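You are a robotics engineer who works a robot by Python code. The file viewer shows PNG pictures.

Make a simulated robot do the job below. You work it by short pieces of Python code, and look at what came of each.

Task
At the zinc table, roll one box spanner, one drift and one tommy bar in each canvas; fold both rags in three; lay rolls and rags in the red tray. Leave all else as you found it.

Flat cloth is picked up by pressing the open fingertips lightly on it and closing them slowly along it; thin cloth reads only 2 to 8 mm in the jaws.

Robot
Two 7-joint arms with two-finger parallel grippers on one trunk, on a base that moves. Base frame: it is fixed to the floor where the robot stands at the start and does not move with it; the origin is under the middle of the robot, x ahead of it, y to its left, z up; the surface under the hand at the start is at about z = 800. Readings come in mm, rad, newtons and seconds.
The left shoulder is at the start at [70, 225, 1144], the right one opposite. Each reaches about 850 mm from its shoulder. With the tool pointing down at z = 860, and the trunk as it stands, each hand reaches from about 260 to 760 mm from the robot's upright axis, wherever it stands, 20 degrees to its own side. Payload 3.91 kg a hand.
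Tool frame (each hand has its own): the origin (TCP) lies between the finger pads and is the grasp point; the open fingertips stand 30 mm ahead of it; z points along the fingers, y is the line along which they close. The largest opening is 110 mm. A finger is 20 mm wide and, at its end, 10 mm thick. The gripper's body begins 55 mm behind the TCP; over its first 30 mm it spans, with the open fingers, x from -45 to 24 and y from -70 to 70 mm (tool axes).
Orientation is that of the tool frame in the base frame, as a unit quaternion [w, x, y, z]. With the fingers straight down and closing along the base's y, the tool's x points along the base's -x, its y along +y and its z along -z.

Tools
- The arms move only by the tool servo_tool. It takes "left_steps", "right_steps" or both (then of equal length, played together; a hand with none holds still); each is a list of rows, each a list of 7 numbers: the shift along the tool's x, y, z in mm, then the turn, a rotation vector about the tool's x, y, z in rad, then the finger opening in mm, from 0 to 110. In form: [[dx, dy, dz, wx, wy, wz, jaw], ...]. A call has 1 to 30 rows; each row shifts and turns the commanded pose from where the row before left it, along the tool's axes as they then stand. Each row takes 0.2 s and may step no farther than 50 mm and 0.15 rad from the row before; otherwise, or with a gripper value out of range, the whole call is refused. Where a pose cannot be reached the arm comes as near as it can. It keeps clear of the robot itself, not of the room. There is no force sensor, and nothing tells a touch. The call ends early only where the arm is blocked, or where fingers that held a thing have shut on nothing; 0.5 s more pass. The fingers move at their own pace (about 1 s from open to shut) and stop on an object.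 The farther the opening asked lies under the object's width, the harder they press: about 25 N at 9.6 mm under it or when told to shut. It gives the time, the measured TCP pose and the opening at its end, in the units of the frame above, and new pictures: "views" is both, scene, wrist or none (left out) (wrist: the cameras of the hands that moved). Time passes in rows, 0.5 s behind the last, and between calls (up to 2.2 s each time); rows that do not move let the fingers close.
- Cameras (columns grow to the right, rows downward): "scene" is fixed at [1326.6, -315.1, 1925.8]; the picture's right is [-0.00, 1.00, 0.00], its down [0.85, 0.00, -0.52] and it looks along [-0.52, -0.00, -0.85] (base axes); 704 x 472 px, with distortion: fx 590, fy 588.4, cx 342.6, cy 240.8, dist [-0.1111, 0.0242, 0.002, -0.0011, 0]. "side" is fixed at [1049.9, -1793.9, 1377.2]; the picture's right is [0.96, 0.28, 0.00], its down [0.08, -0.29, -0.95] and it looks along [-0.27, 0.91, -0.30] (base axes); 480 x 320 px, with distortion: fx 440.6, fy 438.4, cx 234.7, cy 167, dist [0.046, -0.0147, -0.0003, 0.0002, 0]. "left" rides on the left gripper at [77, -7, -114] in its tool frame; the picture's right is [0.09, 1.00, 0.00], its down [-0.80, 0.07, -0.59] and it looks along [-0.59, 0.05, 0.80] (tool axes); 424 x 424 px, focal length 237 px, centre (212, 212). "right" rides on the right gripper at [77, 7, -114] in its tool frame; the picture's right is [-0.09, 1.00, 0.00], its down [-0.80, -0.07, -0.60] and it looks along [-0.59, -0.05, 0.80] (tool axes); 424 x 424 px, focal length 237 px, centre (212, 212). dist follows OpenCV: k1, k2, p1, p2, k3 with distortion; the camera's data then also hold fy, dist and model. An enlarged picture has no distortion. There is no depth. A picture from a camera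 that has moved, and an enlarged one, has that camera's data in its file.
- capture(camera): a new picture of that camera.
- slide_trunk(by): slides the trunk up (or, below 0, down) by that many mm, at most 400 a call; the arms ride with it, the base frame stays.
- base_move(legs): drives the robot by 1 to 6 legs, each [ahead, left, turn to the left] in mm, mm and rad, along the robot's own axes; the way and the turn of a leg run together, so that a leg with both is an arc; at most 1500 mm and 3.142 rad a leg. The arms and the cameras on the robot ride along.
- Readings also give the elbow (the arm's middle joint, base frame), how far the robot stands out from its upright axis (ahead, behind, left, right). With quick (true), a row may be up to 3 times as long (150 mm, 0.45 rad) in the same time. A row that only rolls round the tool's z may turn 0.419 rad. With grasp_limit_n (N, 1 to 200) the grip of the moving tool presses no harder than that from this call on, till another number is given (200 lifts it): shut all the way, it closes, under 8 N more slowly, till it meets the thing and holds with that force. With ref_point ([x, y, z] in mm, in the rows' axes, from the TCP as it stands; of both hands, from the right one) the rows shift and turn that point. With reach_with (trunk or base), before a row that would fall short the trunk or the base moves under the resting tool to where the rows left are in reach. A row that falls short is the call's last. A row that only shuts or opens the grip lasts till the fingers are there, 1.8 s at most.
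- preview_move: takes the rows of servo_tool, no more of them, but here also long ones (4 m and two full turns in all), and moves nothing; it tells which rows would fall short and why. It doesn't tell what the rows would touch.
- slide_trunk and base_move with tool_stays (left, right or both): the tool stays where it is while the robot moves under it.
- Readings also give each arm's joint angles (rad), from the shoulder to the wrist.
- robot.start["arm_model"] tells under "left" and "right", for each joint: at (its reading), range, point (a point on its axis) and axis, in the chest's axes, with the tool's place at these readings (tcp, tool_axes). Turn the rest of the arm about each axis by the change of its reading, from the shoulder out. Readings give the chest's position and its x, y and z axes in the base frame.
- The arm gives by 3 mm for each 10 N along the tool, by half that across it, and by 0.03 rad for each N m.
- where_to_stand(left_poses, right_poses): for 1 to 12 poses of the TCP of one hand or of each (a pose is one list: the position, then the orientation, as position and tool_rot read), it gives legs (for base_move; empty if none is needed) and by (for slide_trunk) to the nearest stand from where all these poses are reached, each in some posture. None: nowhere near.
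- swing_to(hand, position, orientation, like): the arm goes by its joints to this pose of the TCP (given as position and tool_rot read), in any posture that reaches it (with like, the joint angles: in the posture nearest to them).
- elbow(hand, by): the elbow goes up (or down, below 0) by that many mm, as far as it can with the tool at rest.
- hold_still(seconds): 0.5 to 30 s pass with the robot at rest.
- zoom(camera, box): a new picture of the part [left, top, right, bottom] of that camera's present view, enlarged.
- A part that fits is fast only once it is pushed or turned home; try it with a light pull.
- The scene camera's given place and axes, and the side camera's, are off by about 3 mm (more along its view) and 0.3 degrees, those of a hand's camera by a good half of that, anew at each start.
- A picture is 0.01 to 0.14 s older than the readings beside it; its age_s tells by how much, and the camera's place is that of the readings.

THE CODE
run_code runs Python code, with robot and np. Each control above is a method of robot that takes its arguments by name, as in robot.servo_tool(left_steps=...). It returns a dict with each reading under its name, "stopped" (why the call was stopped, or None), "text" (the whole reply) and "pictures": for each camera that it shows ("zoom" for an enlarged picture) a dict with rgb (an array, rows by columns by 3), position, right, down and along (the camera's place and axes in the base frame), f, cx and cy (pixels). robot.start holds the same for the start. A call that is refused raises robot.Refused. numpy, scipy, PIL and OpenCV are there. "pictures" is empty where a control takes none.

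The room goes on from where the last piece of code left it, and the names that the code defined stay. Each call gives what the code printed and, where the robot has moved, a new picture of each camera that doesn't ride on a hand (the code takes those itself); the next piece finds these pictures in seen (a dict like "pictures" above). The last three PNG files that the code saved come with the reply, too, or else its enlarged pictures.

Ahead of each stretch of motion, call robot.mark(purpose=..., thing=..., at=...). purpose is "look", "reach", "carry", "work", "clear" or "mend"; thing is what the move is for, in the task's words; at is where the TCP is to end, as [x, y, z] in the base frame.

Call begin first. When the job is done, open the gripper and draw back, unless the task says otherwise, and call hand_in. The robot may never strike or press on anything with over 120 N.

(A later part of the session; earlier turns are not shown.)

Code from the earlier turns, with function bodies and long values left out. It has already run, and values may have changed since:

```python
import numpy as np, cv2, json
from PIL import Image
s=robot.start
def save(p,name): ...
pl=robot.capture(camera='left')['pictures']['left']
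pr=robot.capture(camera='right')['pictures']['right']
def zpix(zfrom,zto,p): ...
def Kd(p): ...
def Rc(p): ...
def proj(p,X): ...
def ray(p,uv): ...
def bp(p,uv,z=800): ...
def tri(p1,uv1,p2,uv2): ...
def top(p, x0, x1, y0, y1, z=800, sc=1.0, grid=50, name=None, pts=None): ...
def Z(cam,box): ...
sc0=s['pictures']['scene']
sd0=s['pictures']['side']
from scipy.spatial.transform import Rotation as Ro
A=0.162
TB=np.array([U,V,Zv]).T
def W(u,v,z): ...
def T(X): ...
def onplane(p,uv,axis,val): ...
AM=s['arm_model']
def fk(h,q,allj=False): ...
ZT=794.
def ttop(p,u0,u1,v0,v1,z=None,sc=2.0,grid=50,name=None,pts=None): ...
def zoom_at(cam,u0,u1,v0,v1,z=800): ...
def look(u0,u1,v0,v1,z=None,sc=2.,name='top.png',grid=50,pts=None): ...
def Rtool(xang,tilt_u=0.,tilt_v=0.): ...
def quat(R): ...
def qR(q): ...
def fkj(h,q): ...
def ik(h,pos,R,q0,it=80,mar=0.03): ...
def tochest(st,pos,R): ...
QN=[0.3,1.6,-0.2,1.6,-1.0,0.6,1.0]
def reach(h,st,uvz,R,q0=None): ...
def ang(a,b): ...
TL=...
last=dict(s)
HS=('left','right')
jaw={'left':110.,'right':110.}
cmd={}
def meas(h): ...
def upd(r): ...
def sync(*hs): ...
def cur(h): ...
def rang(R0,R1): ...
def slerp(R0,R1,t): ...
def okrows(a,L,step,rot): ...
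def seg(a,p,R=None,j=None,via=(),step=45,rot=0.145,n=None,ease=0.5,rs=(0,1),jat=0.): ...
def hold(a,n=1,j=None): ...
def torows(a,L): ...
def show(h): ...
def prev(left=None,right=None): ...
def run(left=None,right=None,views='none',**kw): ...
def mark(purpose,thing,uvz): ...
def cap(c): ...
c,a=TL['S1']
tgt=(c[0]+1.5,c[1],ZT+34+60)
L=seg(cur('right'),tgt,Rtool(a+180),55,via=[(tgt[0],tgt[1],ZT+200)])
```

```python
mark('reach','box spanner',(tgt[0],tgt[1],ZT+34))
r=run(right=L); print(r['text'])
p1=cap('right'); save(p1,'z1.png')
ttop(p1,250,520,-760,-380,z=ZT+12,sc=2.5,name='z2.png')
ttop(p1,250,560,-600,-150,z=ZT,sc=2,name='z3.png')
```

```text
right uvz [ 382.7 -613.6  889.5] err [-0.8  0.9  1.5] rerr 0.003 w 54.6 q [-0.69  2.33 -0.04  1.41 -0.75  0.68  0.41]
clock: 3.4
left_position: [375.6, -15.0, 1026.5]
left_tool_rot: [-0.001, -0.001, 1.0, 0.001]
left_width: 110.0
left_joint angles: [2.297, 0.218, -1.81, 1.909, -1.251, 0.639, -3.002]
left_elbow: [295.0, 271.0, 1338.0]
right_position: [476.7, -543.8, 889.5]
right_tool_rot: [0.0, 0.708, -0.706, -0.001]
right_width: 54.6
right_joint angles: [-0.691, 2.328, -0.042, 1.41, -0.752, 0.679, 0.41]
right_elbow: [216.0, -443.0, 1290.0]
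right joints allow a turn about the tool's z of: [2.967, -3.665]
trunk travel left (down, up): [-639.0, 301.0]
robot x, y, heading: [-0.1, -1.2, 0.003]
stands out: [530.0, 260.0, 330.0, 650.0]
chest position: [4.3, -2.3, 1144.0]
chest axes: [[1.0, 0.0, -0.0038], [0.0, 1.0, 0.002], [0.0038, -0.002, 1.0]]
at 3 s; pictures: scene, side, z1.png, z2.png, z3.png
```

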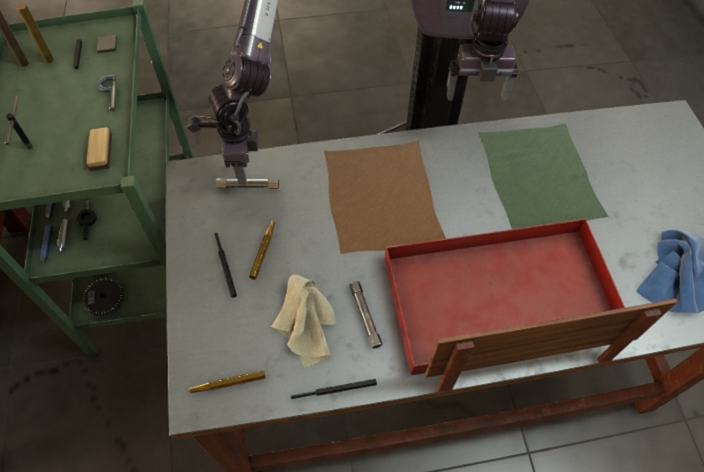

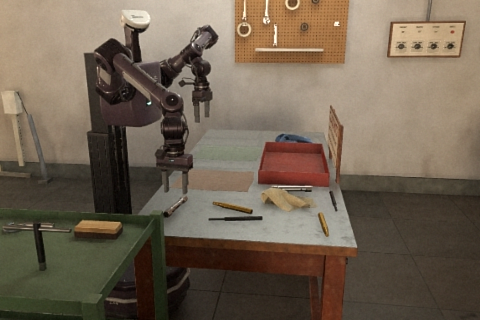

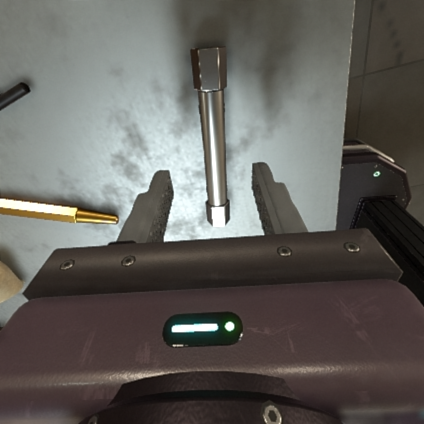

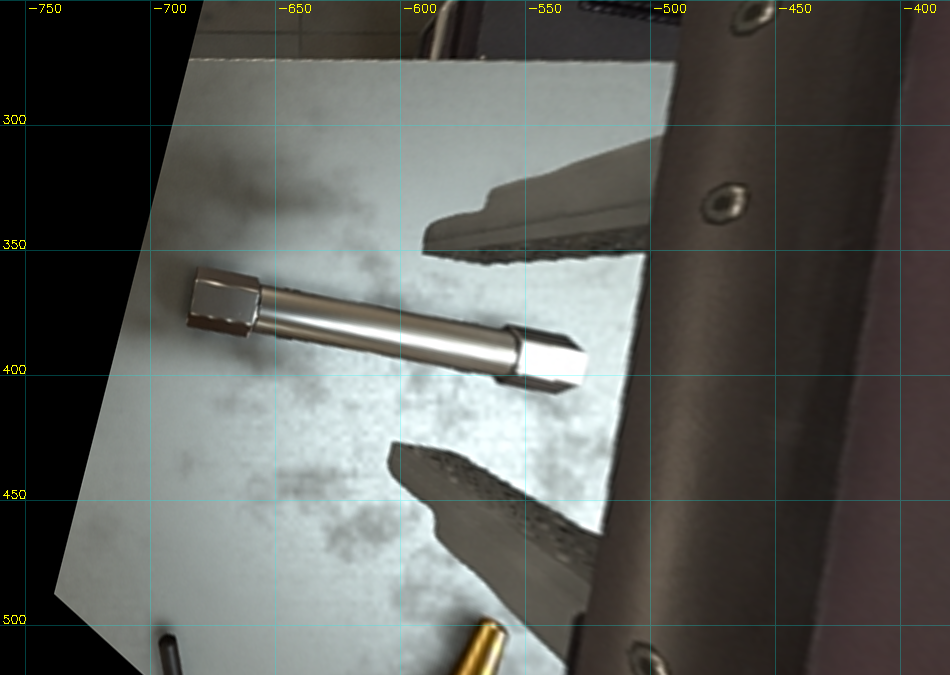

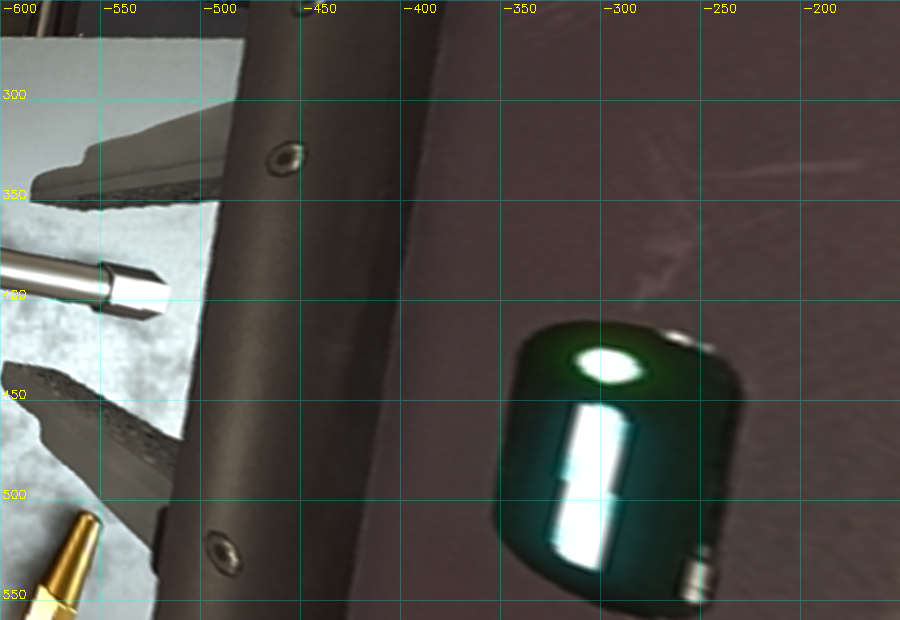

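```python
def edge_u(p,z,v0,v1,u0=240,u1=310):
    im=ttop(p,u0,u1,v0,v1,z=z,sc=4,grid=0).astype(float).mean(2).mean(1)
    g=np.diff(im); i=np.argmax(g); return u0+(i+.5)/4
zs_=zoom_at('scene',250,560,-760,-380)
for z in (788,791,794,797,800):
    print(z,[ (edge_u(p,z,-640,-600),edge_u(p,z,-540,-500)) for p in (pr,p1,zs_,sd0)], edge_u(pl,z,-100,-50),edge_u(pr,z,-300,-250))
def hp(im):
    g=im.astype(np.float32).mean(2); return cv2.GaussianBlur(g,(0,0),3)-cv2.GaussianBlur(g,(0,0),20)
for z in range(782,808,3):
    a_=hp(ttop(pr,290,345,-690,-610,z=z,sc=2,grid=0)); b_=hp(ttop(p1,290,345,-690,-610,z=z,sc=2,grid=0))
    print(z,round(np.corrcoef(a_.ravel(),b_.ravel())[0,1],3))
a_=ttop(pr,330,440,-720,-500,z=ZT+24,sc=4);b_=ttop(p1,330,440,-720,-500,z=ZT+24,sc=4)
Image.fromarray(np.vstack([a_,b_])).save('z1.png')
```

```text
788 [(np.float64(269.875), np.float64(270.625)), (np.float64(265.375), np.float64(266.125)), (np.float64(269.625), np.float64(266.625)), (np.float64(258.625), np.float64(258.625))] 265.875 272.625
791 [(np.float64(269.375), np.float64(270.125)), (np.float64(266.875), np.float64(267.625)), (np.float64(272.125), np.float64(269.375)), (np.float64(261.125), np.float64(261.125))] 266.125 272.375
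794 [(np.float64(269.125), np.float64(269.875)), (np.float64(268.125), np.float64(268.875)), (np.float64(274.625), np.float64(271.875)), (np.float64(263.625), np.float64(263.375))] 266.375 271.875
797 [(np.float64(268.625), np.float64(269.375)), (np.float64(269.625), np.float64(270.375)), (np.float64(277.375), np.float64(274.375)), (np.float64(266.375), np.float64(266.125))] 266.625 271.625
800 [(np.float64(268.375), np.float64(268.875)), (np.float64(270.875), np.float64(271.625)), (np.float64(279.875), np.float64(277.125)), (np.float64(268.625), np.float64(268.625))] 266.875 271.125
782 0.237
785 0.272
788 0.323
791 0.377
794 0.433
797 0.474
800 0.426
803 0.279
806 0.105
at 3 s; pictures: z1.png
```

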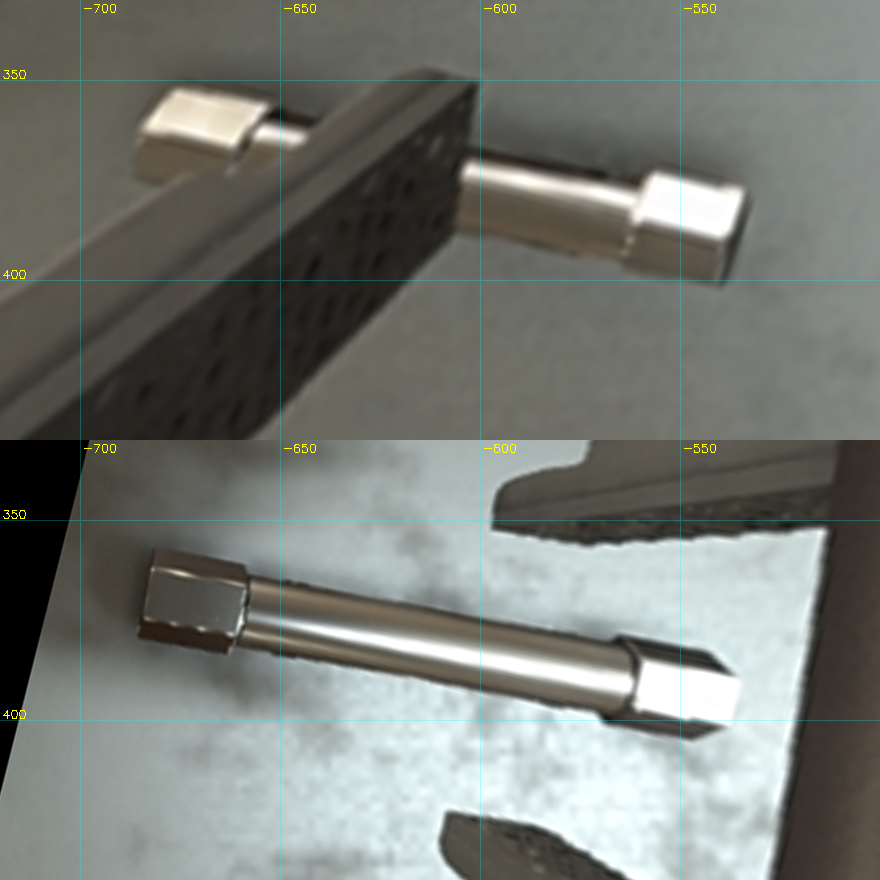

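```python
ZT=796.
a_=look(260,660,-460,260,z=ZT+1,sc=1.7,name='z1.png')
ttop(pl,260,660,-460,260,z=ZT+1,sc=1.7,name='z2.png')
ttop(pr,260,660,-460,260,z=ZT+1,sc=1.7,name='z3.png')
```

```text
at 3 s; pictures: z1.png, z2.png, z3.png
```

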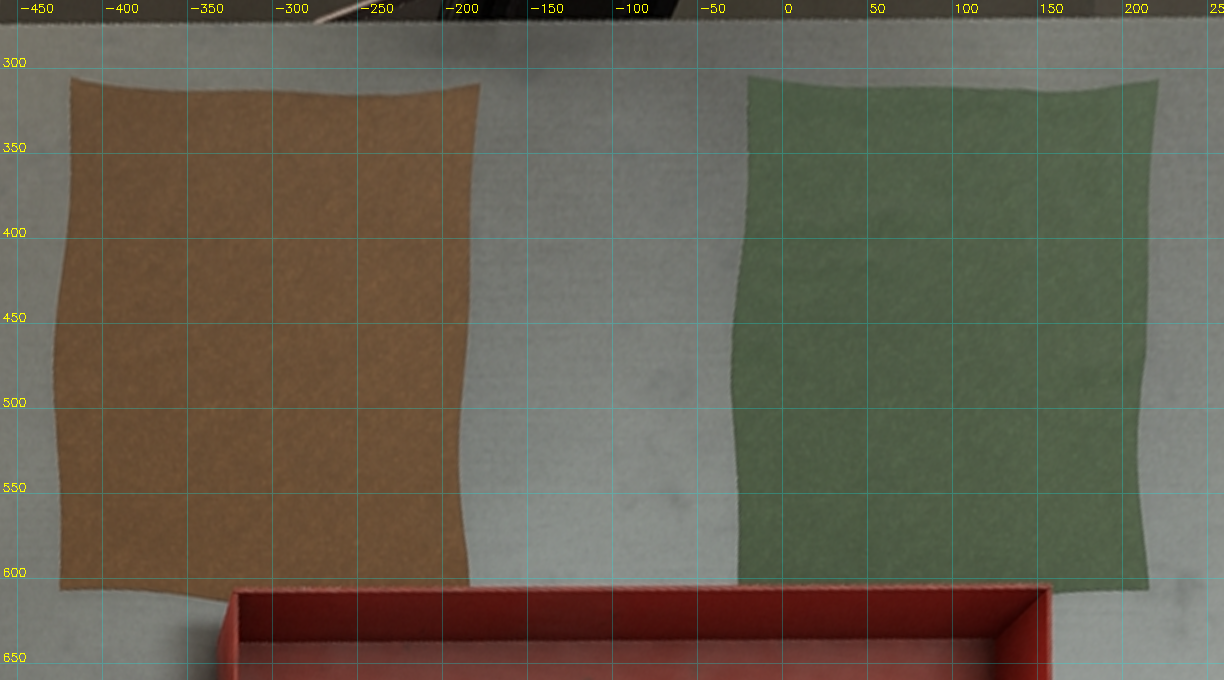

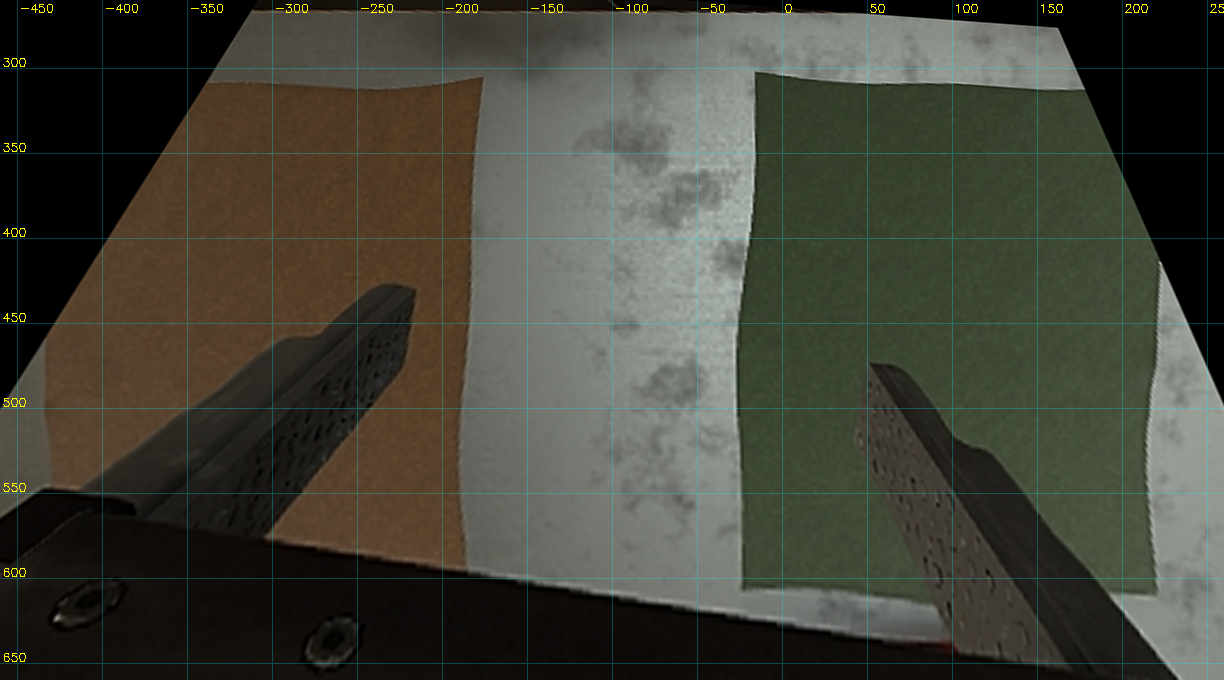

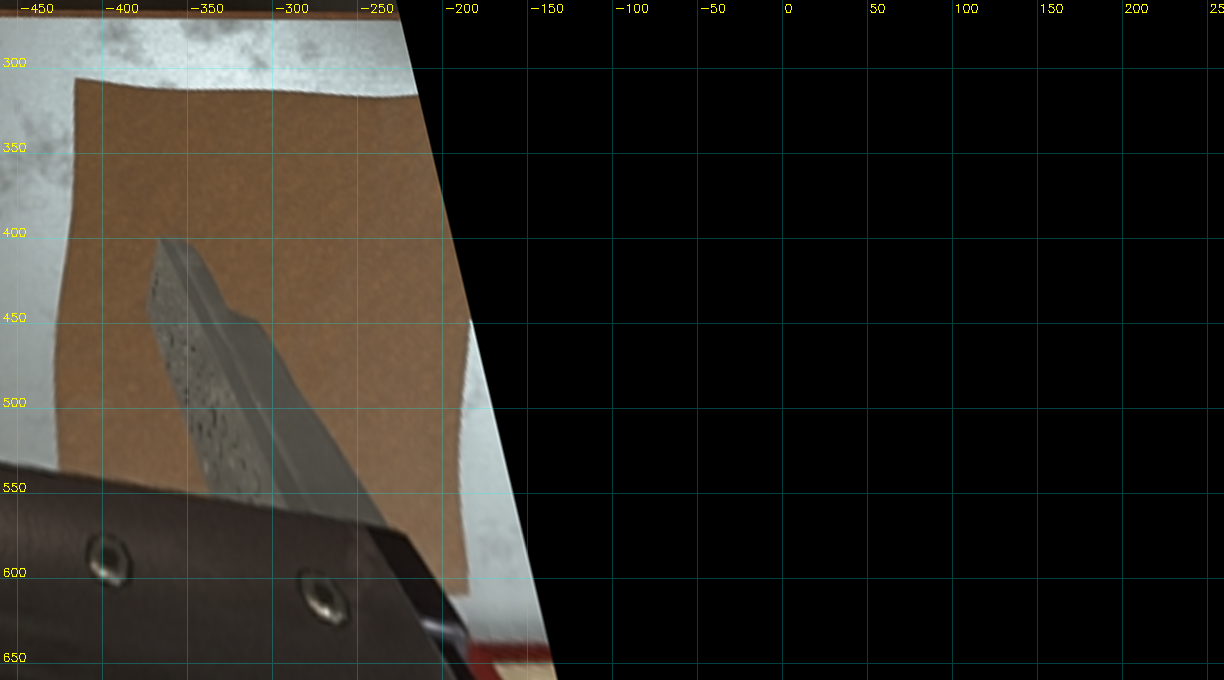

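```python
sync('right')
L=seg(cur('right'),(382,-610.5,836),Rtool(260.3),step=25)
L+=seg(L[-1],(382,-610.5,828),step=4,ease=0)
r=run(right=L)
```

```text
right uvz [ 382.  -610.8  830.3] err [-0.  -0.3  2.3] rerr 0.008 w 54.3 q [-0.85  2.28  0.03  1.39 -0.67  0.58  0.46]
at 5 s; pictures: scene, side
```

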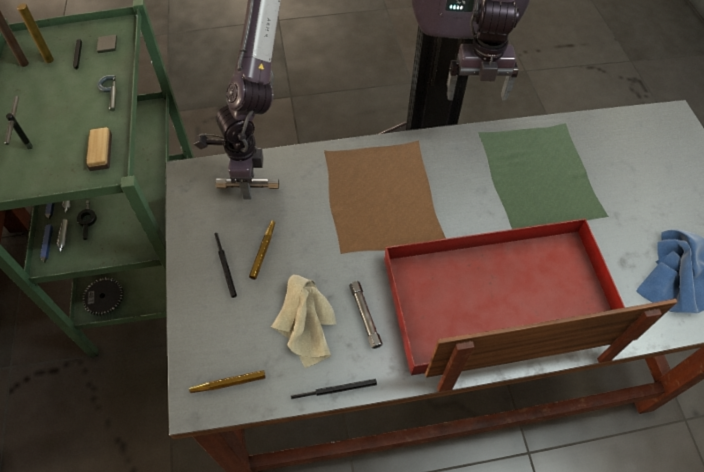

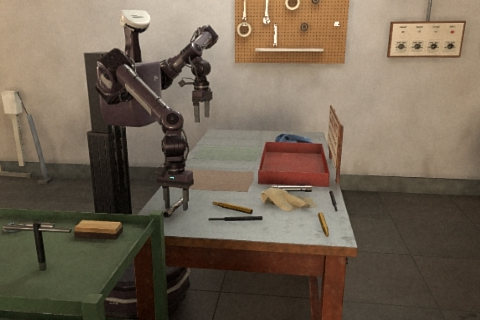

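```python
r=robot.capture(camera='right'); print(r['text'])
ZT=800.
L=seg(cur('right'),(382,-610.5,832),j=0,n=1)+[]
L+=hold(L[-1],1)
r=run(right=L)
p2=cap('right'); save(p2,'z1.png')
```

```text
taken
right uvz [ 382.  -610.9  831.9] err [-0.  -0.4 -0.1] rerr 0.003 w 18.5 q [-0.85  2.29  0.02  1.39 -0.67  0.59  0.46]
at 6 s; pictures: scene, side, z1.png
```

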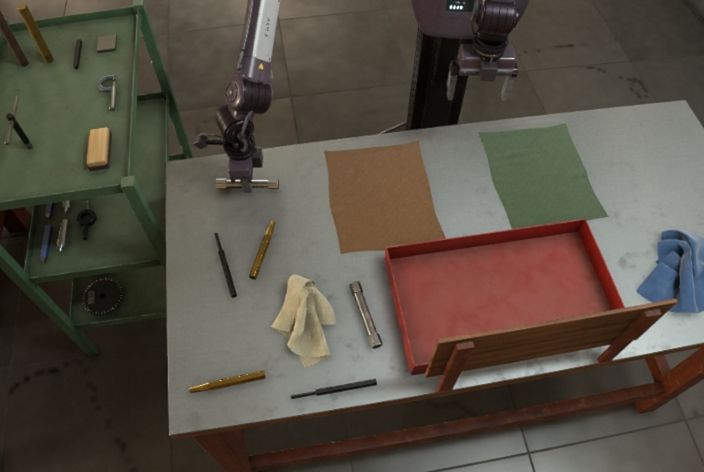

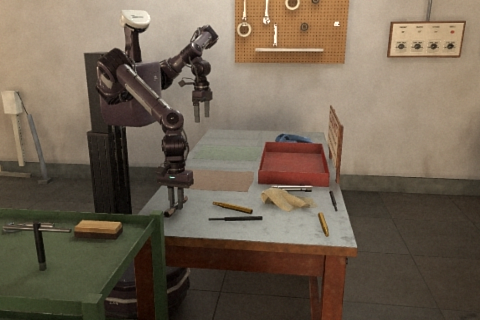

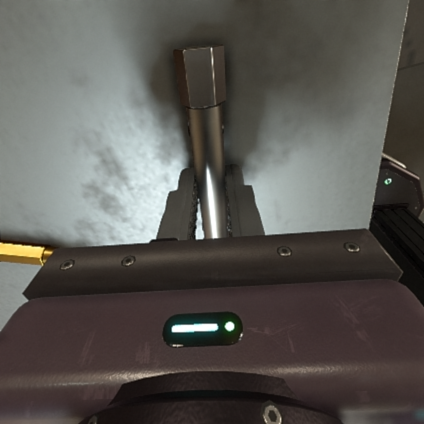

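```python
sync('right')
tgt=(398,-301,834.5)
mark('carry','box spanner',tgt)
a=cur('right')
L=seg(a,(tgt[0],tgt[1],tgt[2]+6),Rtool(270),via=[(a[0][0],a[0][1],950),(tgt[0],tgt[1],950)],ease=0.8)
L+=seg(L[-1],tgt,n=2)
r=run(right=L)
mark('clear','box spanner',(398,-301,900))
L=hold(cur('right'),1,34)
r=run(right=L)
p2=cap('right'); save(p2,'z1.png')
```

```text
right uvz [ 398.  -300.7  834.6] err [0.  0.3 0.1] rerr 0.005 w 18.5 q [-0.96  2.47  0.59  1.98 -0.88  0.22  0.99]
right uvz [ 398.1 -300.4  834.7] err [0.1 0.6 0.2] rerr 0.003 w 34.5 q [-0.96  2.47  0.59  1.98 -0.88  0.22  0.99]
at 10 s; pictures: scene, side, z1.png
```

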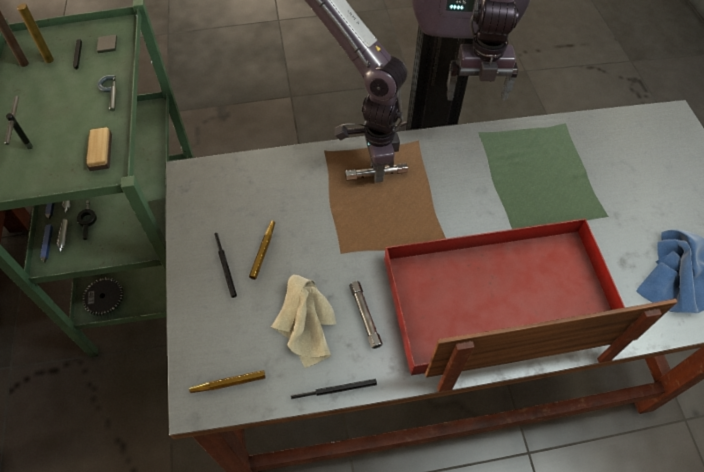

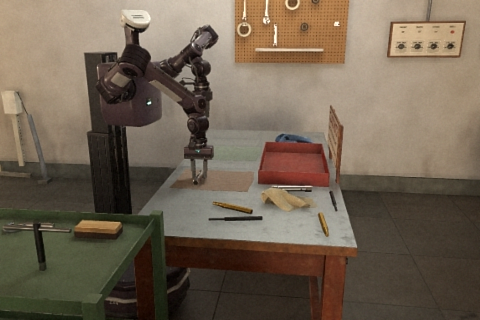

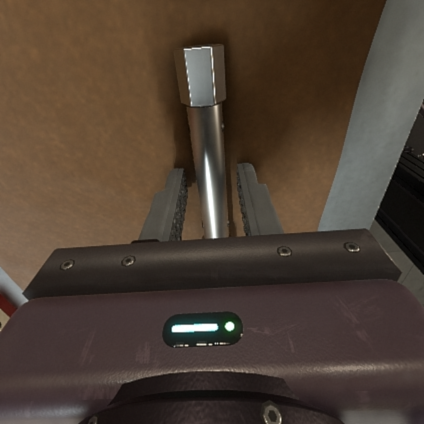

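```python
print('chest bottom front',bp(sc0,[[430,48],[465,50]],945).round(), bp(sc0,[[455,10]],1080).round())
# tool places corrected by hand camera offset (scene reads ~3 mm low in v) and true height
TL={k:((c[0]+1.5,c[1]+3),a) for k,(c,a) in TL.items()}
QR=[-0.3,2.0,0.0,1.2,-0.8,0.6,0.5]
def best(h,st,c,a):
    return min(reach(h,st,(c[0],c[1],ZT+32),Rtool(a+d),q0=q0)[1] for d in (0,180) for q0 in (QR,[0.6,1.2,-0.5,1.0,-0.8,0.5,0.5]))
for st in [(u,v,hd,tz) for u in (170,190) for v in (-440,-390,-340) for hd in (0,5,10) for tz in (-70,)]:
    print(st,' R:',' '.join(k+':%d'%best('right',st,*TL[k]) for k in ('D2','T2','T1')),'B:%d'%best('right',st,(428,-301),90),
      ' L:',' '.join(k+':%d'%best('left',st,*TL[k]) for k in ('S2','D1')),'G:%d'%best('left',st,(398,98),90))
```

```text
chest bottom front [[ 158. -100.  945.]
 [ 163.  -13.  945.]] [[ 185.  -61. 1080.]]
(170, -440, 0, -70)  R: D2:0 T2:36 T1:0 B:0  L: S2:0 D1:0 G:0
(170, -440, 5, -70)  R: D2:0 T2:18 T1:0 B:0  L: S2:0 D1:3 G:0
(170, -440, 10, -70)  R: D2:0 T2:0 T1:0 B:0  L: S2:1 D1:21 G:0
(170, -390, 0, -70)  R: D2:20 T2:26 T1:0 B:74  L: S2:0 D1:13 G:0
(170, -390, 5, -70)  R: D2:3 T2:5 T1:0 B:74  L: S2:0 D1:32 G:0
(170, -390, 10, -70)  R: D2:0 T2:0 T1:0 B:73  L: S2:14 D1:51 G:0
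(170, -340, 0, -70)  R: D2:25 T2:18 T1:0 B:73  L: S2:0 D1:43 G:0
(170, -340, 5, -70)  R: D2:13 T2:0 T1:0 B:71  L: S2:14 D1:63 G:0
(170, -340, 10, -70)  R: D2:0 T2:0 T1:0 B:61  L: S2:34 D1:84 G:0
(190, -440, 0, -70)  R: D2:0 T2:20 T1:0 B:165  L: S2:0 D1:0 G:0
(190, -440, 5, -70)  R: D2:0 T2:0 T1:0 B:64  L: S2:0 D1:0 G:0
(190, -440, 10, -70)  R: D2:0 T2:0 T1:0 B:64  L: S2:0 D1:18 G:0
(190, -390, 0, -70)  R: D2:2 T2:6 T1:0 B:76  L: S2:0 D1:11 G:0
(190, -390, 5, -70)  R: D2:0 T2:0 T1:0 B:75  L: S2:0 D1:29 G:0
(190, -390, 10, -70)  R: D2:0 T2:0 T1:0 B:66  L: S2:6 D1:48 G:0
(190, -340, 0, -70)  R: D2:10 T2:0 T1:0 B:73  L: S2:0 D1:41 G:0
(190, -340, 5, -70)  R: D2:0 T2:0 T1:0 B:70  L: S2:7 D1:61 G:0
(190, -340, 10, -70)  R: D2:0 T2:0 T1:0 B:69  L: S2:25 D1:81 G:0
at 10 s; pictures: none, as the robot has not moved
```

```python
def Rlean(xang,lean):
    # tool down with x at xang, then turned about its own y (closing axis); lean>0 : fingers lean toward tool +x
    return Rtool(xang)@Ro.from_rotvec([0,np.radians(lean),0]).as_matrix()
def tcp_for(tip,R,back=30): return np.array(tip,float)-back*T(R[:,2])
def bestl(h,st,c,a,lean,both=True):
    o=[]
    for d,sg in ((0,1),(180,-1)):
        R=Rlean(a+d,sg*lean); p=tcp_for((c[0],c[1],ZT+2+10*abs(np.sin(np.radians(lean)))),R)
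        o.append(min(reach(h,st,p,R,q0=q0)[1] for q0 in (QR,[0.6,1.2,-0.5,1.0,-0.8,0.5,-0.5])))
    return o
f=lambda o:'/'.join('%d'%x for x in o)
for st in [(185,v,hd,tz) for v in (-450,-420) for hd in (-10,-5,0) for tz in (0,-80)]:
    print(st,'R D2',f(bestl('right',st,*TL['D2'],0)),' L T2',[f(bestl('left',st,*TL['T2'],l)) for l in (0,-20,-35)])
for st in [(u,v,0,0) for u in (30,60) for v in (-400,-350,-300)]:
    print(st,'R D1',f(bestl('right',st,*TL['D1'],0)),'T1',f(bestl('right',st,*TL['T1'],0)),'B',f(bestl('right',st,(428,-301),90,0)),
     ' L S2',[f(bestl('left',st,*TL['S2'],l)) for l in (0,15,25)],'G',[f(bestl('left',st,(396,98),90,l)) for l in (0,15,25)])
```

```text
(185, -450, -10, 0) R D2 0/0  L T2 ['11/45', '0/1', '0/0']
(185, -450, -10, -80) R D2 0/37  L T2 ['48/43', '0/0', '0/0']
(185, -450, -5, 0) R D2 21/0  L T2 ['30/55', '7/22', '1/1']
(185, -450, -5, -80) R D2 20/22  L T2 ['67/61', '18/17', '0/0']
(185, -450, 0, 0) R D2 2/2  L T2 ['48/86', '28/40', '19/22']
(185, -450, 0, -80) R D2 2/2  L T2 ['39/86', '16/35', '54/7']
(185, -420, -10, 0) R D2 0/0  L T2 ['22/55', '0/10', '0/0']
(185, -420, -10, -80) R D2 0/39  L T2 ['53/56', '2/2', '0/0']
(185, -420, -5, 0) R D2 20/0  L T2 ['40/69', '18/29', '55/7']
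(185, -420, -5, -80) R D2 21/21  L T2 ['76/69', '22/24', '0/0']
(185, -420, 0, 0) R D2 2/2  L T2 ['56/64', '36/48', '25/28']
(185, -420, 0, -80) R D2 3/3  L T2 ['48/61', '23/43', '15/15']
(30, -400, 0, 0) R D1 0/0 T1 0/0 B 0/0  L S2 ['41/41', '0/0', '0/0'] G ['0/1', '0/1', '0/0']
(30, -350, 0, 0) R D1 0/0 T1 0/0 B 0/0  L S2 ['58/54', '37/23', '0/0'] G ['0/0', '0/0', '0/0']
(30, -300, 0, 0) R D1 0/0 T1 0/0 B 0/0  L S2 ['74/80', '61/59', '27/27'] G ['0/0', '0/0', '0/7']
(60, -400, 0, 0) R D1 0/0 T1 0/0 B 0/0  L S2 ['17/19', '0/0', '0/0'] G ['0/0', '0/21', '0/0']
(60, -350, 0, 0) R D1 0/0 T1 0/0 B 0/0  L S2 ['35/37', '0/0', '0/0'] G ['0/0', '0/13', '0/0']
(60, -300, 0, 0) R D1 0/0 T1 0/0 B 0/0  L S2 ['60/63', '26/33', '0/0'] G ['0/0', '0/0', '0/4']
at 10 s; pictures: none, as the robot has not moved
```

```python
def basepose():
    x,y,h=last['robot x, y, heading']; t=T([x,y,0]); return round(t[0],1),round(t[1],1),round(np.degrees(h-A),2)
def leg(frm,to):
    th=np.radians(to[2]-frm[2]); h0=np.radians(frm[2]); d=np.array(to[:2],float)-np.array(frm[:2],float)
    d=np.array([[np.cos(h0),np.sin(h0)],[-np.sin(h0),np.cos(h0)]])@d
    if abs(th)>1e-4:
        M=np.array([[np.sin(th),-(1-np.cos(th))],[1-np.cos(th),np.sin(th)]])/th; d=np.linalg.solve(M,d)
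    return [float(d[0]),float(d[1]),float(th)]
def drive(*tos,**kw):
    f_=basepose(); legs=[]
    for t in tos: legs.append(leg(f_,t)); f_=t
    r=upd(robot.base_move(legs=legs,**kw)); sync(); print('base',basepose(),r['stopped']); show('left');show('right'); return r
sync()
a=cur('right')
mark('clear','box spanner',(398,-301,935))
run(right=seg(a,(a[0][0],a[0][1],935),j=40))
mark('reach','drift',(578.5,-592.5,832))
r=drive((55,-370,0)); print(r['text'])
```

```text
right uvz [ 397.5 -300.6  934.7] err [-0.5 -0.1 -0.3] rerr 0.004 w 40.4 q [-0.74  2.4   0.71  2.03 -1.11  0.41  0.96]
base (np.float64(56.0), np.float64(-371.2), np.float64(0.52)) None
left uvz [ 430.9 -385.2 1026.4] err [0. 0. 0.] rerr 0.000 w 110.0 q [ 2.3   0.22 -1.81  1.91 -1.25  0.64 -3.  ]
right uvz [ 496.9 -602.7  933.9] err [0. 0. 0.] rerr 0.000 w 40.4 q [-0.74  2.4   0.71  2.03 -1.11  0.41  0.97]
clock: 13.7
left_position: [487.4, -310.7, 1026.4]
left_tool_rot: [-0.001, -0.083, 0.997, 0.002]
left_width: 110.0
left_joint angles: [2.297, 0.222, -1.81, 1.913, -1.251, 0.637, -3.002]
left_elbow: [361.0, -40.0, 1338.0]
right_position: [587.6, -514.7, 933.9]
right_tool_rot: [-0.001, 0.814, -0.581, 0.001]
right_width: 40.4
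right_joint angles: [-0.742, 2.402, 0.714, 2.033, -1.107, 0.407, 0.969]
right_elbow: [416.0, -730.0, 1304.0]
trunk travel left (down, up): [-640.0, 300.0]
robot x, y, heading: [115.1, -357.3, 0.171]
stands out: [500.0, 260.0, 330.0, 500.0]
chest position: [119.8, -360.4, 1144.4]
chest axes: [[0.9864, 0.1645, -0.0045], [-0.1645, 0.9864, 0.0038], [0.0051, -0.003, 1.0]]
at 14 s; pictures: scene, side
```

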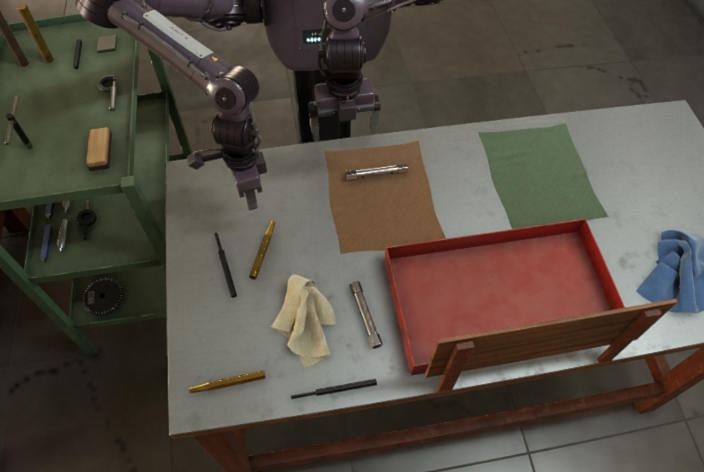

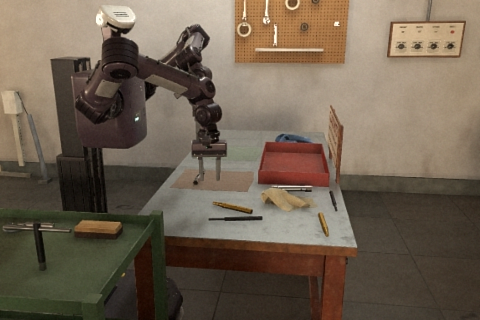

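```python
def segf(a,p,Rf,j=None,via=(),step=45,rot=0.145,ease=0.5,n=1,jat=0.):
    N=n
    while True:
        L=seg((a[0],np.eye(3),a[2]),p,np.eye(3),j,via,1e9,1e9,N,ease,jat=jat)
        L=[(q[0],Rf((i+1)/N),q[2]) for i,q in enumerate(L)]
        if okrows(a,L,step,rot): return L
        N+=1
def xang(R): x=T(R[:,0]); return np.degrees(np.arctan2(x[1],x[0]))%360
def blend(R0,Rf):
    D=Rf(0).T@R0; w=Ro.from_matrix(D).as_rotvec()
    return lambda t: Rf(t)@Ro.from_rotvec(w*(1-t)).as_matrix()
aR=cur('right'); aL=cur('left')
LR=seg(aR,(576,-592,ZT+32+50),Rtool(336.85),42,via=[(576,-592,930)])
RS2=Rlean(368,15); pS2=tcp_for((760,-395,ZT+5),RS2)
x0=xang(aL[1])
LL=segf(aL,pS2+[-10,0,60],blend(aL[1],lambda t:Rlean(x0+(368-x0)*t,15*t)),46,via=[(700,-395,1020)])
print(len(LR),len(LL)); r=prev(LL,LR)
```

```text
7 23
left hand would fall short: row 23 (row 23: the arm would meet the robot's body; short by 6.0 mm and 0.087 rad; another posture of the arm reaches the last pose; with reach_with the robot looks for a place from which the rows are in reach)
at 14 s; pictures: scene, side
```

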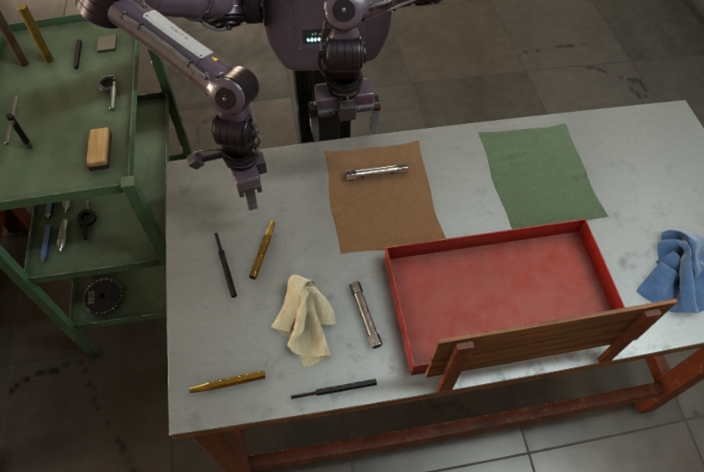

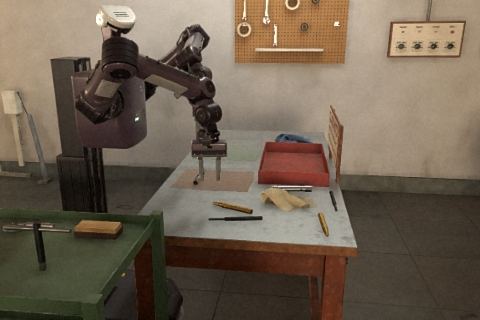

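```python
def plan_S2(xa,lean):
    R=Rlean(xa,lean); p=tcp_for((760,-395,ZT+2+10*abs(np.sin(np.radians(lean)))),R)
    LL=segf(aL,p+[-10,0,60],blend(aL[1],lambda t:Rlean(x0+(xa-x0)*t,lean*t)),46,via=[(700,-395,1020)])
    return LL,LL+seg(LL[-1],p,step=25)
for xa,lean in ((368,15),(368,22),(368,30),(188,-15),(188,-25)):
    LL,L2=plan_S2(xa,lean); print(xa,lean,len(LL),len(L2)); prev(L2); prev(L2,LR)
```

```text
368 15 23 26
left hand would fall short: row 23, 24, 25, 26 (row 23: the arm would meet the robot's body; short by 6.0 mm and 0.087 rad; another posture of the arm reaches the last pose; with reach_with the robot looks for a place from which the rows are in reach)
left hand would fall short: row 23, 24, 25, 26 (row 23: the arm would meet the robot's body; short by 6.0 mm and 0.087 rad; another posture of the arm reaches the last pose; with reach_with the robot looks for a place from which the rows are in reach)
368 22 23 26
every row is in reach
every row is in reach
368 30 23 26
every row is in reach
every row is in reach
188 -15 10 13
left hand would fall short: row 7, 8, 9, 12 (row 7: joint 3, 7 at its end (1 is at the shoulder); short by 39.0 mm and 0.017 rad; another posture of the arm reaches the last pose; with reach_with the robot looks for a place from which the rows are in reach)
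left hand would fall short: row 7, 8, 9, 12 (row 7: joint 3, 7 at its end (1 is at the shoulder); short by 39.0 mm and 0.017 rad; another posture of the arm reaches the last pose; with reach_with the robot looks for a place from which the rows are in reach)
188 -25 10 13
left hand would fall short: row 7, 8, 9, 12 (row 7: joint 3, 7 at its end (1 is at the shoulder); short by 6.0 mm and 0.0 rad; another posture of the arm reaches the last pose; with reach_with the robot looks for a place from which the rows are in reach)
left hand would fall short: row 7, 8, 9, 12 (row 7: joint 3, 7 at its end (1 is at the shoulder); short by 6.0 mm and 0.0 rad; another posture of the arm reaches the last pose; with reach_with the robot looks for a place from which the rows are in reach)
at 14 s; pictures: scene, side
```

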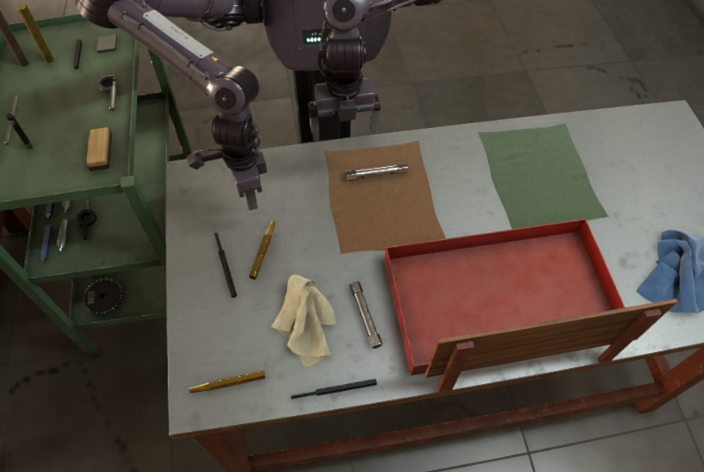

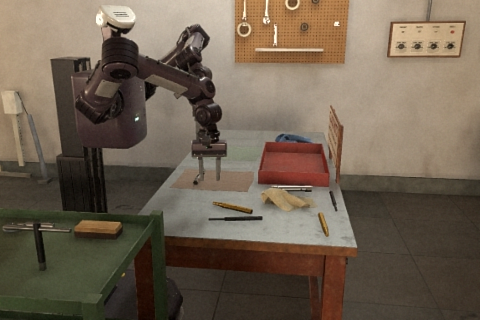

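```python
LL,_=plan_S2(368,22)
LR=seg(aR,(576,-592,ZT+32+50),Rtool(336.85),42,via=[(576,-592,930)],n=len(LL)-8)
LR=hold(aR,len(LL)-len(LR))+LR
mark('reach','drift and box spanner',(576,-592,832))
run(LL,LR)
pa=cap('right');pb=cap('left')
ttop(pa,470,720,-740,-500,z=ZT+7.5,sc=3,name='z1.png'); ttop(pb,640,960,-560,-300,z=ZT+12,sc=3,name='z2.png'); save(pb,'z3.png')
```

```text
left uvz [ 740.3 -397.3  893. ] err [ 1.4 -0.7 -0.6] rerr 0.004 w 45.8 q [ 1.66 -0.24 -1.91  0.54 -1.22  0.04 -0.6 ]
right uvz [ 575.5 -592.1  882.2] err [-0.5 -0.1  0.2] rerr 0.007 w 40.4 q [-1.03  2.55  0.79  1.68 -1.07  0.38 -0.15]
at 19 s; pictures: scene, side, z1.png, z2.png, z3.png
```

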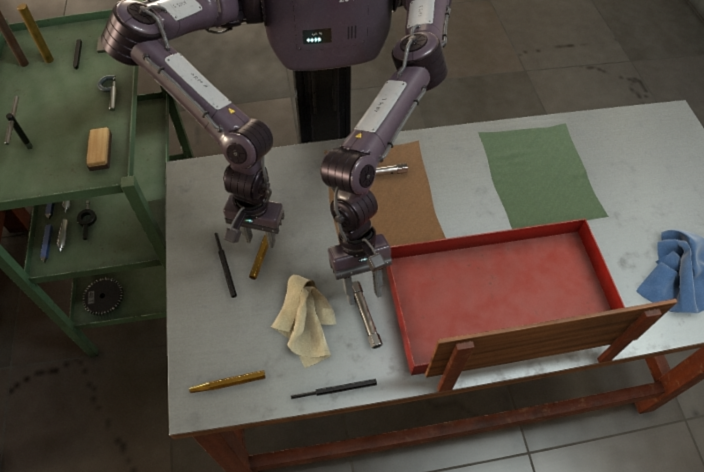

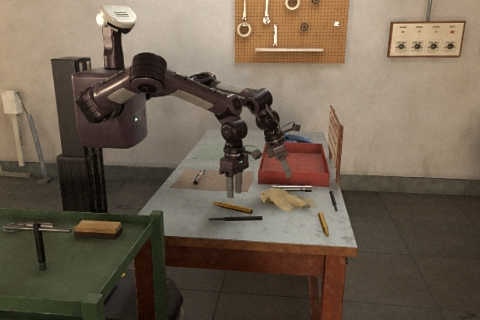

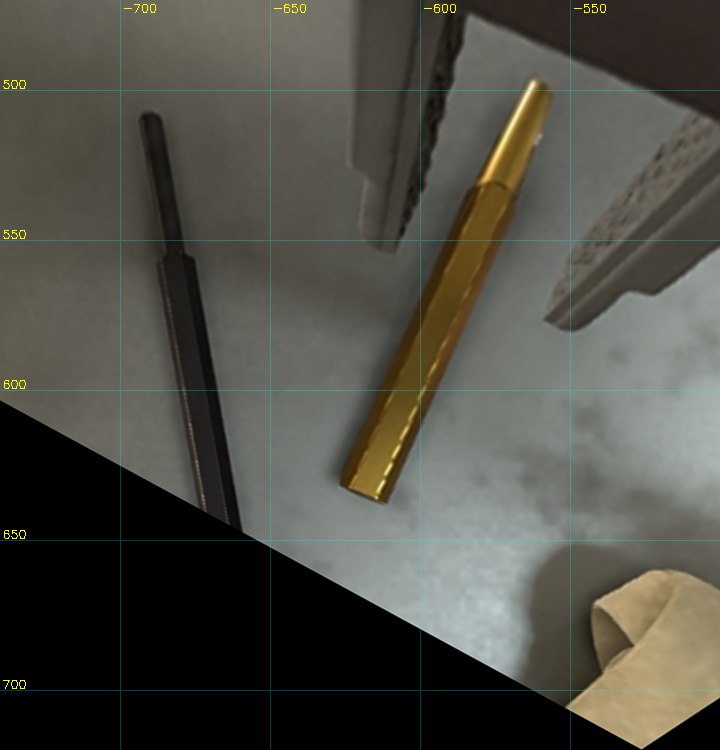

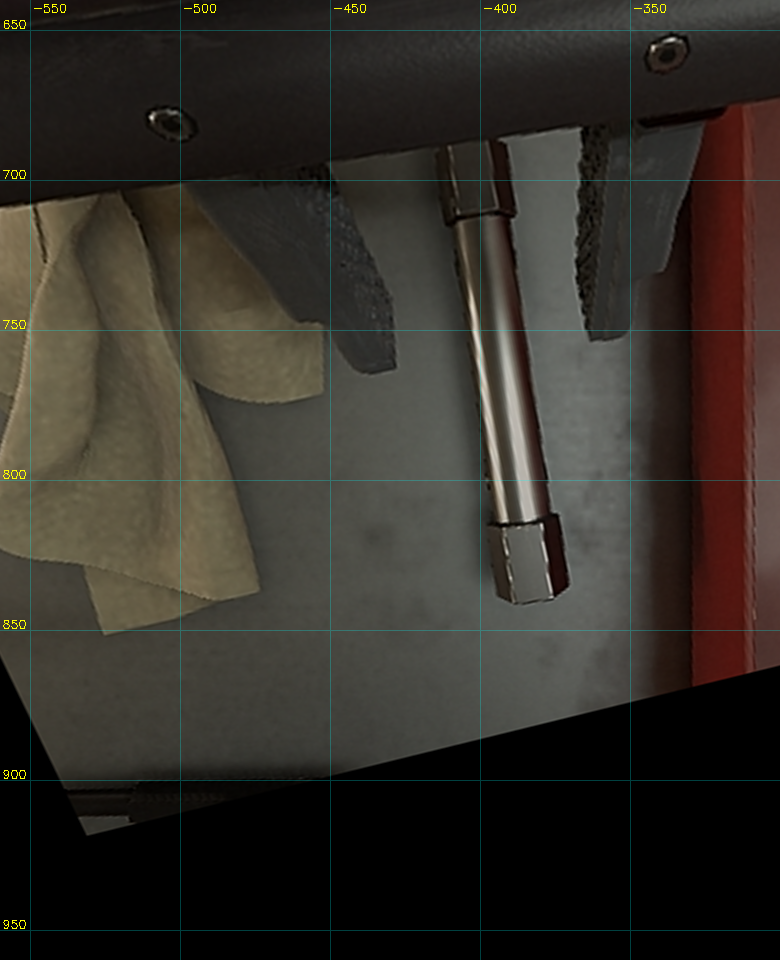

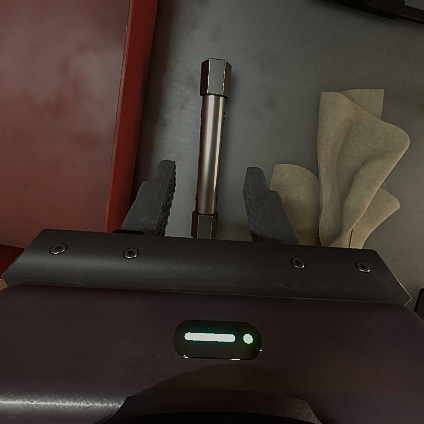

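```python
sync()
RS2=Rlean(367.7,22); pS2=tcp_for((766,-392.3,ZT+5.7),RS2)
LL=seg(cur('left'),pS2,RS2,step=22,n=4,ease=0.8); LR=seg(cur('right'),(572,-591.6,ZT+32),Rtool(336.9),step=22,n=len(LL),ease=0.8)
LL+=hold(LL[-1],1)+hold(LL[-1],1,0); LR+=hold(LR[-1],1)+hold(LR[-1],1,0)
run(LL,LR)
sync()
aL=cur('left');aR=cur('right')
RG=Rlean(90,22); pG=tcp_for((395,100.5,ZT+8.0),RG)
LL=seg(aL,pG+[0,0,6],RG,via=[aL[0]+[-20,0,170],(560,-200,990),pG+[0,0,170]],ease=0.8,rs=(0.15,0.9)); LL+=seg(LL[-1],pG,n=2)
pB=np.array([429.5,-307,ZT+34.3])
LR=seg(aR,pB+[0,0,22],Rtool(270),via=[aR[0]+[0,0,120],pB+[0,0,130]],ease=0.8,n=len(LL)-6,rs=(0.15,0.9)); 
LR=hold(aR,4)+LR
print(len(LL),len(LR)); r=prev(LL,LR)
```

```text
left uvz [ 752.  -391.5  833.6] err [-2.9  2.3  0.1] rerr 0.004 w 18.5 q [ 1.23 -0.18 -0.79  0.47 -0.98 -1.05 -1.44]
right uvz [ 572.1 -591.2  832.7] err [0.1 0.4 0.7] rerr 0.005 w 17.8 q [-1.15  2.55  0.79  1.66 -1.01  0.3  -0.15]
25 23
left hand would fall short: row 17, 18, 19, 20 (row 17: joint 3, 5 at its end (1 is at the shoulder); short by 35.0 mm and 0.07 rad; another posture of the arm reaches the last pose; with reach_with the robot looks for a place from which the rows are in reach)
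right hand would fall short: row 12, 13, 14, 15, 16, 17, 18, 19, 20, 21, 22 (row 12: joint 1, 2 at its end (1 is at the shoulder); short by 20.0 mm and 0.052 rad; the last pose is in reach with the trunk moved by 100.0 mm; with reach_with the robot looks for a place from which the rows are in reach)
at 23 s; pictures: scene, side
```

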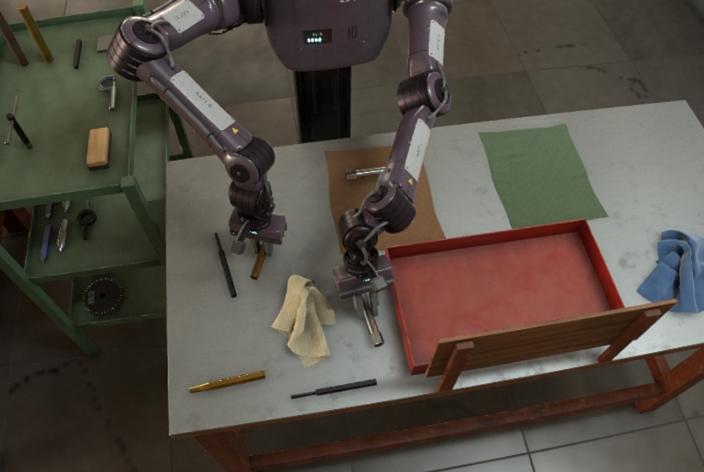

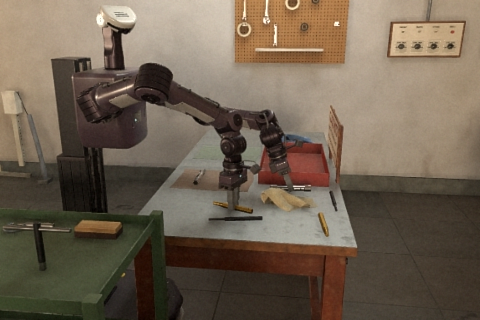

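```python
def shift(L,d): return [(q[0]+np.array(d,float),q[1],q[2]) for q in L]
for tz in (100,140):
    aL=cur('left');aR=cur('right'); aL2=shift([aL],[0,0,tz])[0]; aR2=shift([aR],[0,0,tz])[0]
    LL=seg(aL2,pG+[0,0,6],RG,via=[(520,-200,950),pG+[0,0,150]],ease=0.8,rs=(0.1,0.9)); LL+=seg(LL[-1],pG,n=2)
    LR=seg(aR2,pB+[0,0,22],Rtool(270),via=[pB+[0,0,110]],ease=0.8,n=len(LL)-7,rs=(0.1,0.9)); LR=hold(aR2,4)+LR+seg(LR[-1],pB,n=3)
    print(tz,len(LL),len(LR)); r=prev(shift(LL,[0,0,-tz]),shift(LR,[0,0,-tz]))
```

```text
100 23 23
right hand would fall short: row 6, 8, 9, 10, 11, 12, 13, 14, 15, 16, 17, 18, 19, 20, 21, 22, 23 (row 6: joint 1, 2 at its end (1 is at the shoulder); short by 14.0 mm and 0.035 rad; another posture of the arm reaches the last pose; with reach_with the robot looks for a place from which the rows are in reach)
140 23 23
right hand would fall short: row 6, 7, 8, 9, 10, 11, 12, 13, 14, 15, 16, 17, 18, 19, 20, 21, 22, 23 (row 6: joint 1, 2 at its end (1 is at the shoulder); short by 14.0 mm and 0.035 rad; another posture of the arm reaches the last pose; with reach_with the robot looks for a place from which the rows are in reach)
at 23 s; pictures: scene, side
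```

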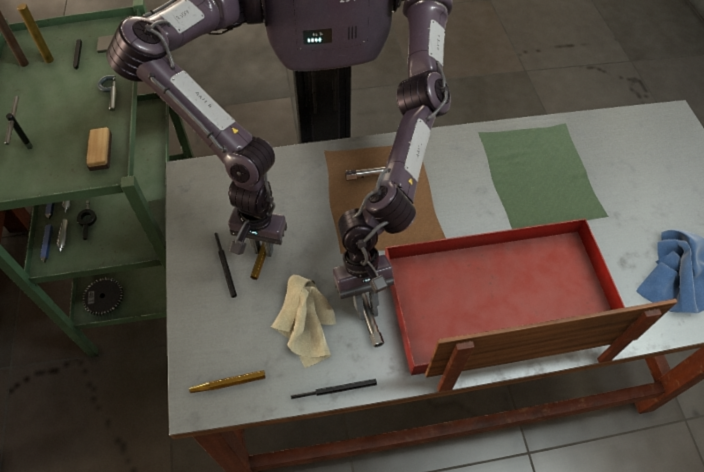

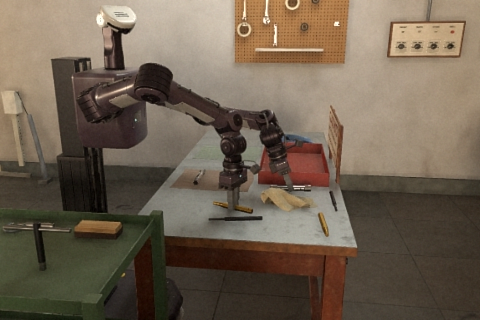

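```python
rng=np.random.default_rng(0)
def margin(h,q): r=AM[h]['_r']; return np.minimum(q-r[:,0],r[:,1]-q)
def family(h,st,p,R,n=25):
    pc,Rc_=tochest(st,W(*p),R); out=[]
    for i in range(n):
        q0=np.array([rng.uniform(0,2.4),rng.uniform(0,1.3),rng.uniform(-2.3,0),1.5,rng.uniform(-1.3,0),rng.uniform(-1,1),rng.uniform(-2,2)])
        q,e,P=ik(h,pc,Rc_,q0,it=50)
        if e<0.5: out.append((margin(h,q).min(),q,P[3]))
    out.sort(key=lambda x:-x[0]); return out
for tz in (0,100,160):
    st=(56,-371,0.5,tz); print('trunk',tz)
    for nm,p,R in (('overB',pB+[0,0,90],Rtool(270)),('B',pB,Rtool(270)),('T1',(601,-673,832),Rtool(10.5)),('near',(330,-375,830),Rtool(270)),('far',(590,-375,830),Rtool(270))):
        o=family('right',st,p,R,12); print('  ',nm,len(o),*( [round(o[0][0],2),o[0][1].round(2),o[0][2].round()] if o else []))
```

```text
trunk 0
   overB 10 0.3 [ 2.05  0.03 -1.88  1.81 -1.17  0.4   1.79] [ 335. -213.  135.]
   B 9 0.26 [ 2.08 -0.14 -2.21  1.8  -0.77  0.35  1.92] [ 329. -164.  135.]
   T1 9 0.28 [ 1.9   0.72 -2.29  1.45 -1.11  0.3  -1.04] [ 293. -410.   65.]
   near 8 0.31 [ 1.81  0.16 -1.95  2.2  -1.16  0.    2.  ] [ 358. -252.   66.]
   far 12 0.33 [ 1.78  0.05 -2.1   1.26 -1.13  0.35  1.24] [ 362. -222.   53.]
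trunk 100
   overB 9 0.32 [ 1.94 -0.08 -2.11  1.76 -0.94  0.26  1.83] [ 347. -182.   99.]
   B 11 0.33 [ 1.6  -0.07 -2.1   1.58 -1.03  0.03  1.66] [ 365. -184.    1.]
   T1 11 0.27 [ 1.4   0.75 -1.8   1.23 -1.2  -0.   -1.25] [ 295. -413.  -43.]
   near 11 0.42 [ 1.58  0.09 -2.13  2.01 -1.05 -0.22  1.86] [ 367. -234.   -7.]
   far 10 0.3 [ 1.61 -0.04 -2.26  1.11 -0.94  0.32  1.25] [ 366. -196.   -0.]
trunk 160
   overB 11 0.32 [ 1.72 -0.08 -2.12  1.65 -1.    0.11  1.73] [ 362. -181.   37.]
   B 12 0.35 [ 1.36 -0.05 -2.04  1.41 -1.09 -0.14  1.49] [ 356. -190.  -71.]
   T1 11 0.49 [ 1.4   0.64 -2.06  1.12 -0.97  0.12 -1.19] [ 312. -388.  -51.]
   near 11 0.33 [-0.24  0.07 -0.58  1.89 -0.71 -1.68 -0.27] [  12. -235. -295.]
   far 11 0.34 [ 1.37 -0.06 -2.12  0.88 -1.03  0.17  1.05] [ 357. -188.  -68.]
at 23 s; pictures: none, as the robot has not moved
```

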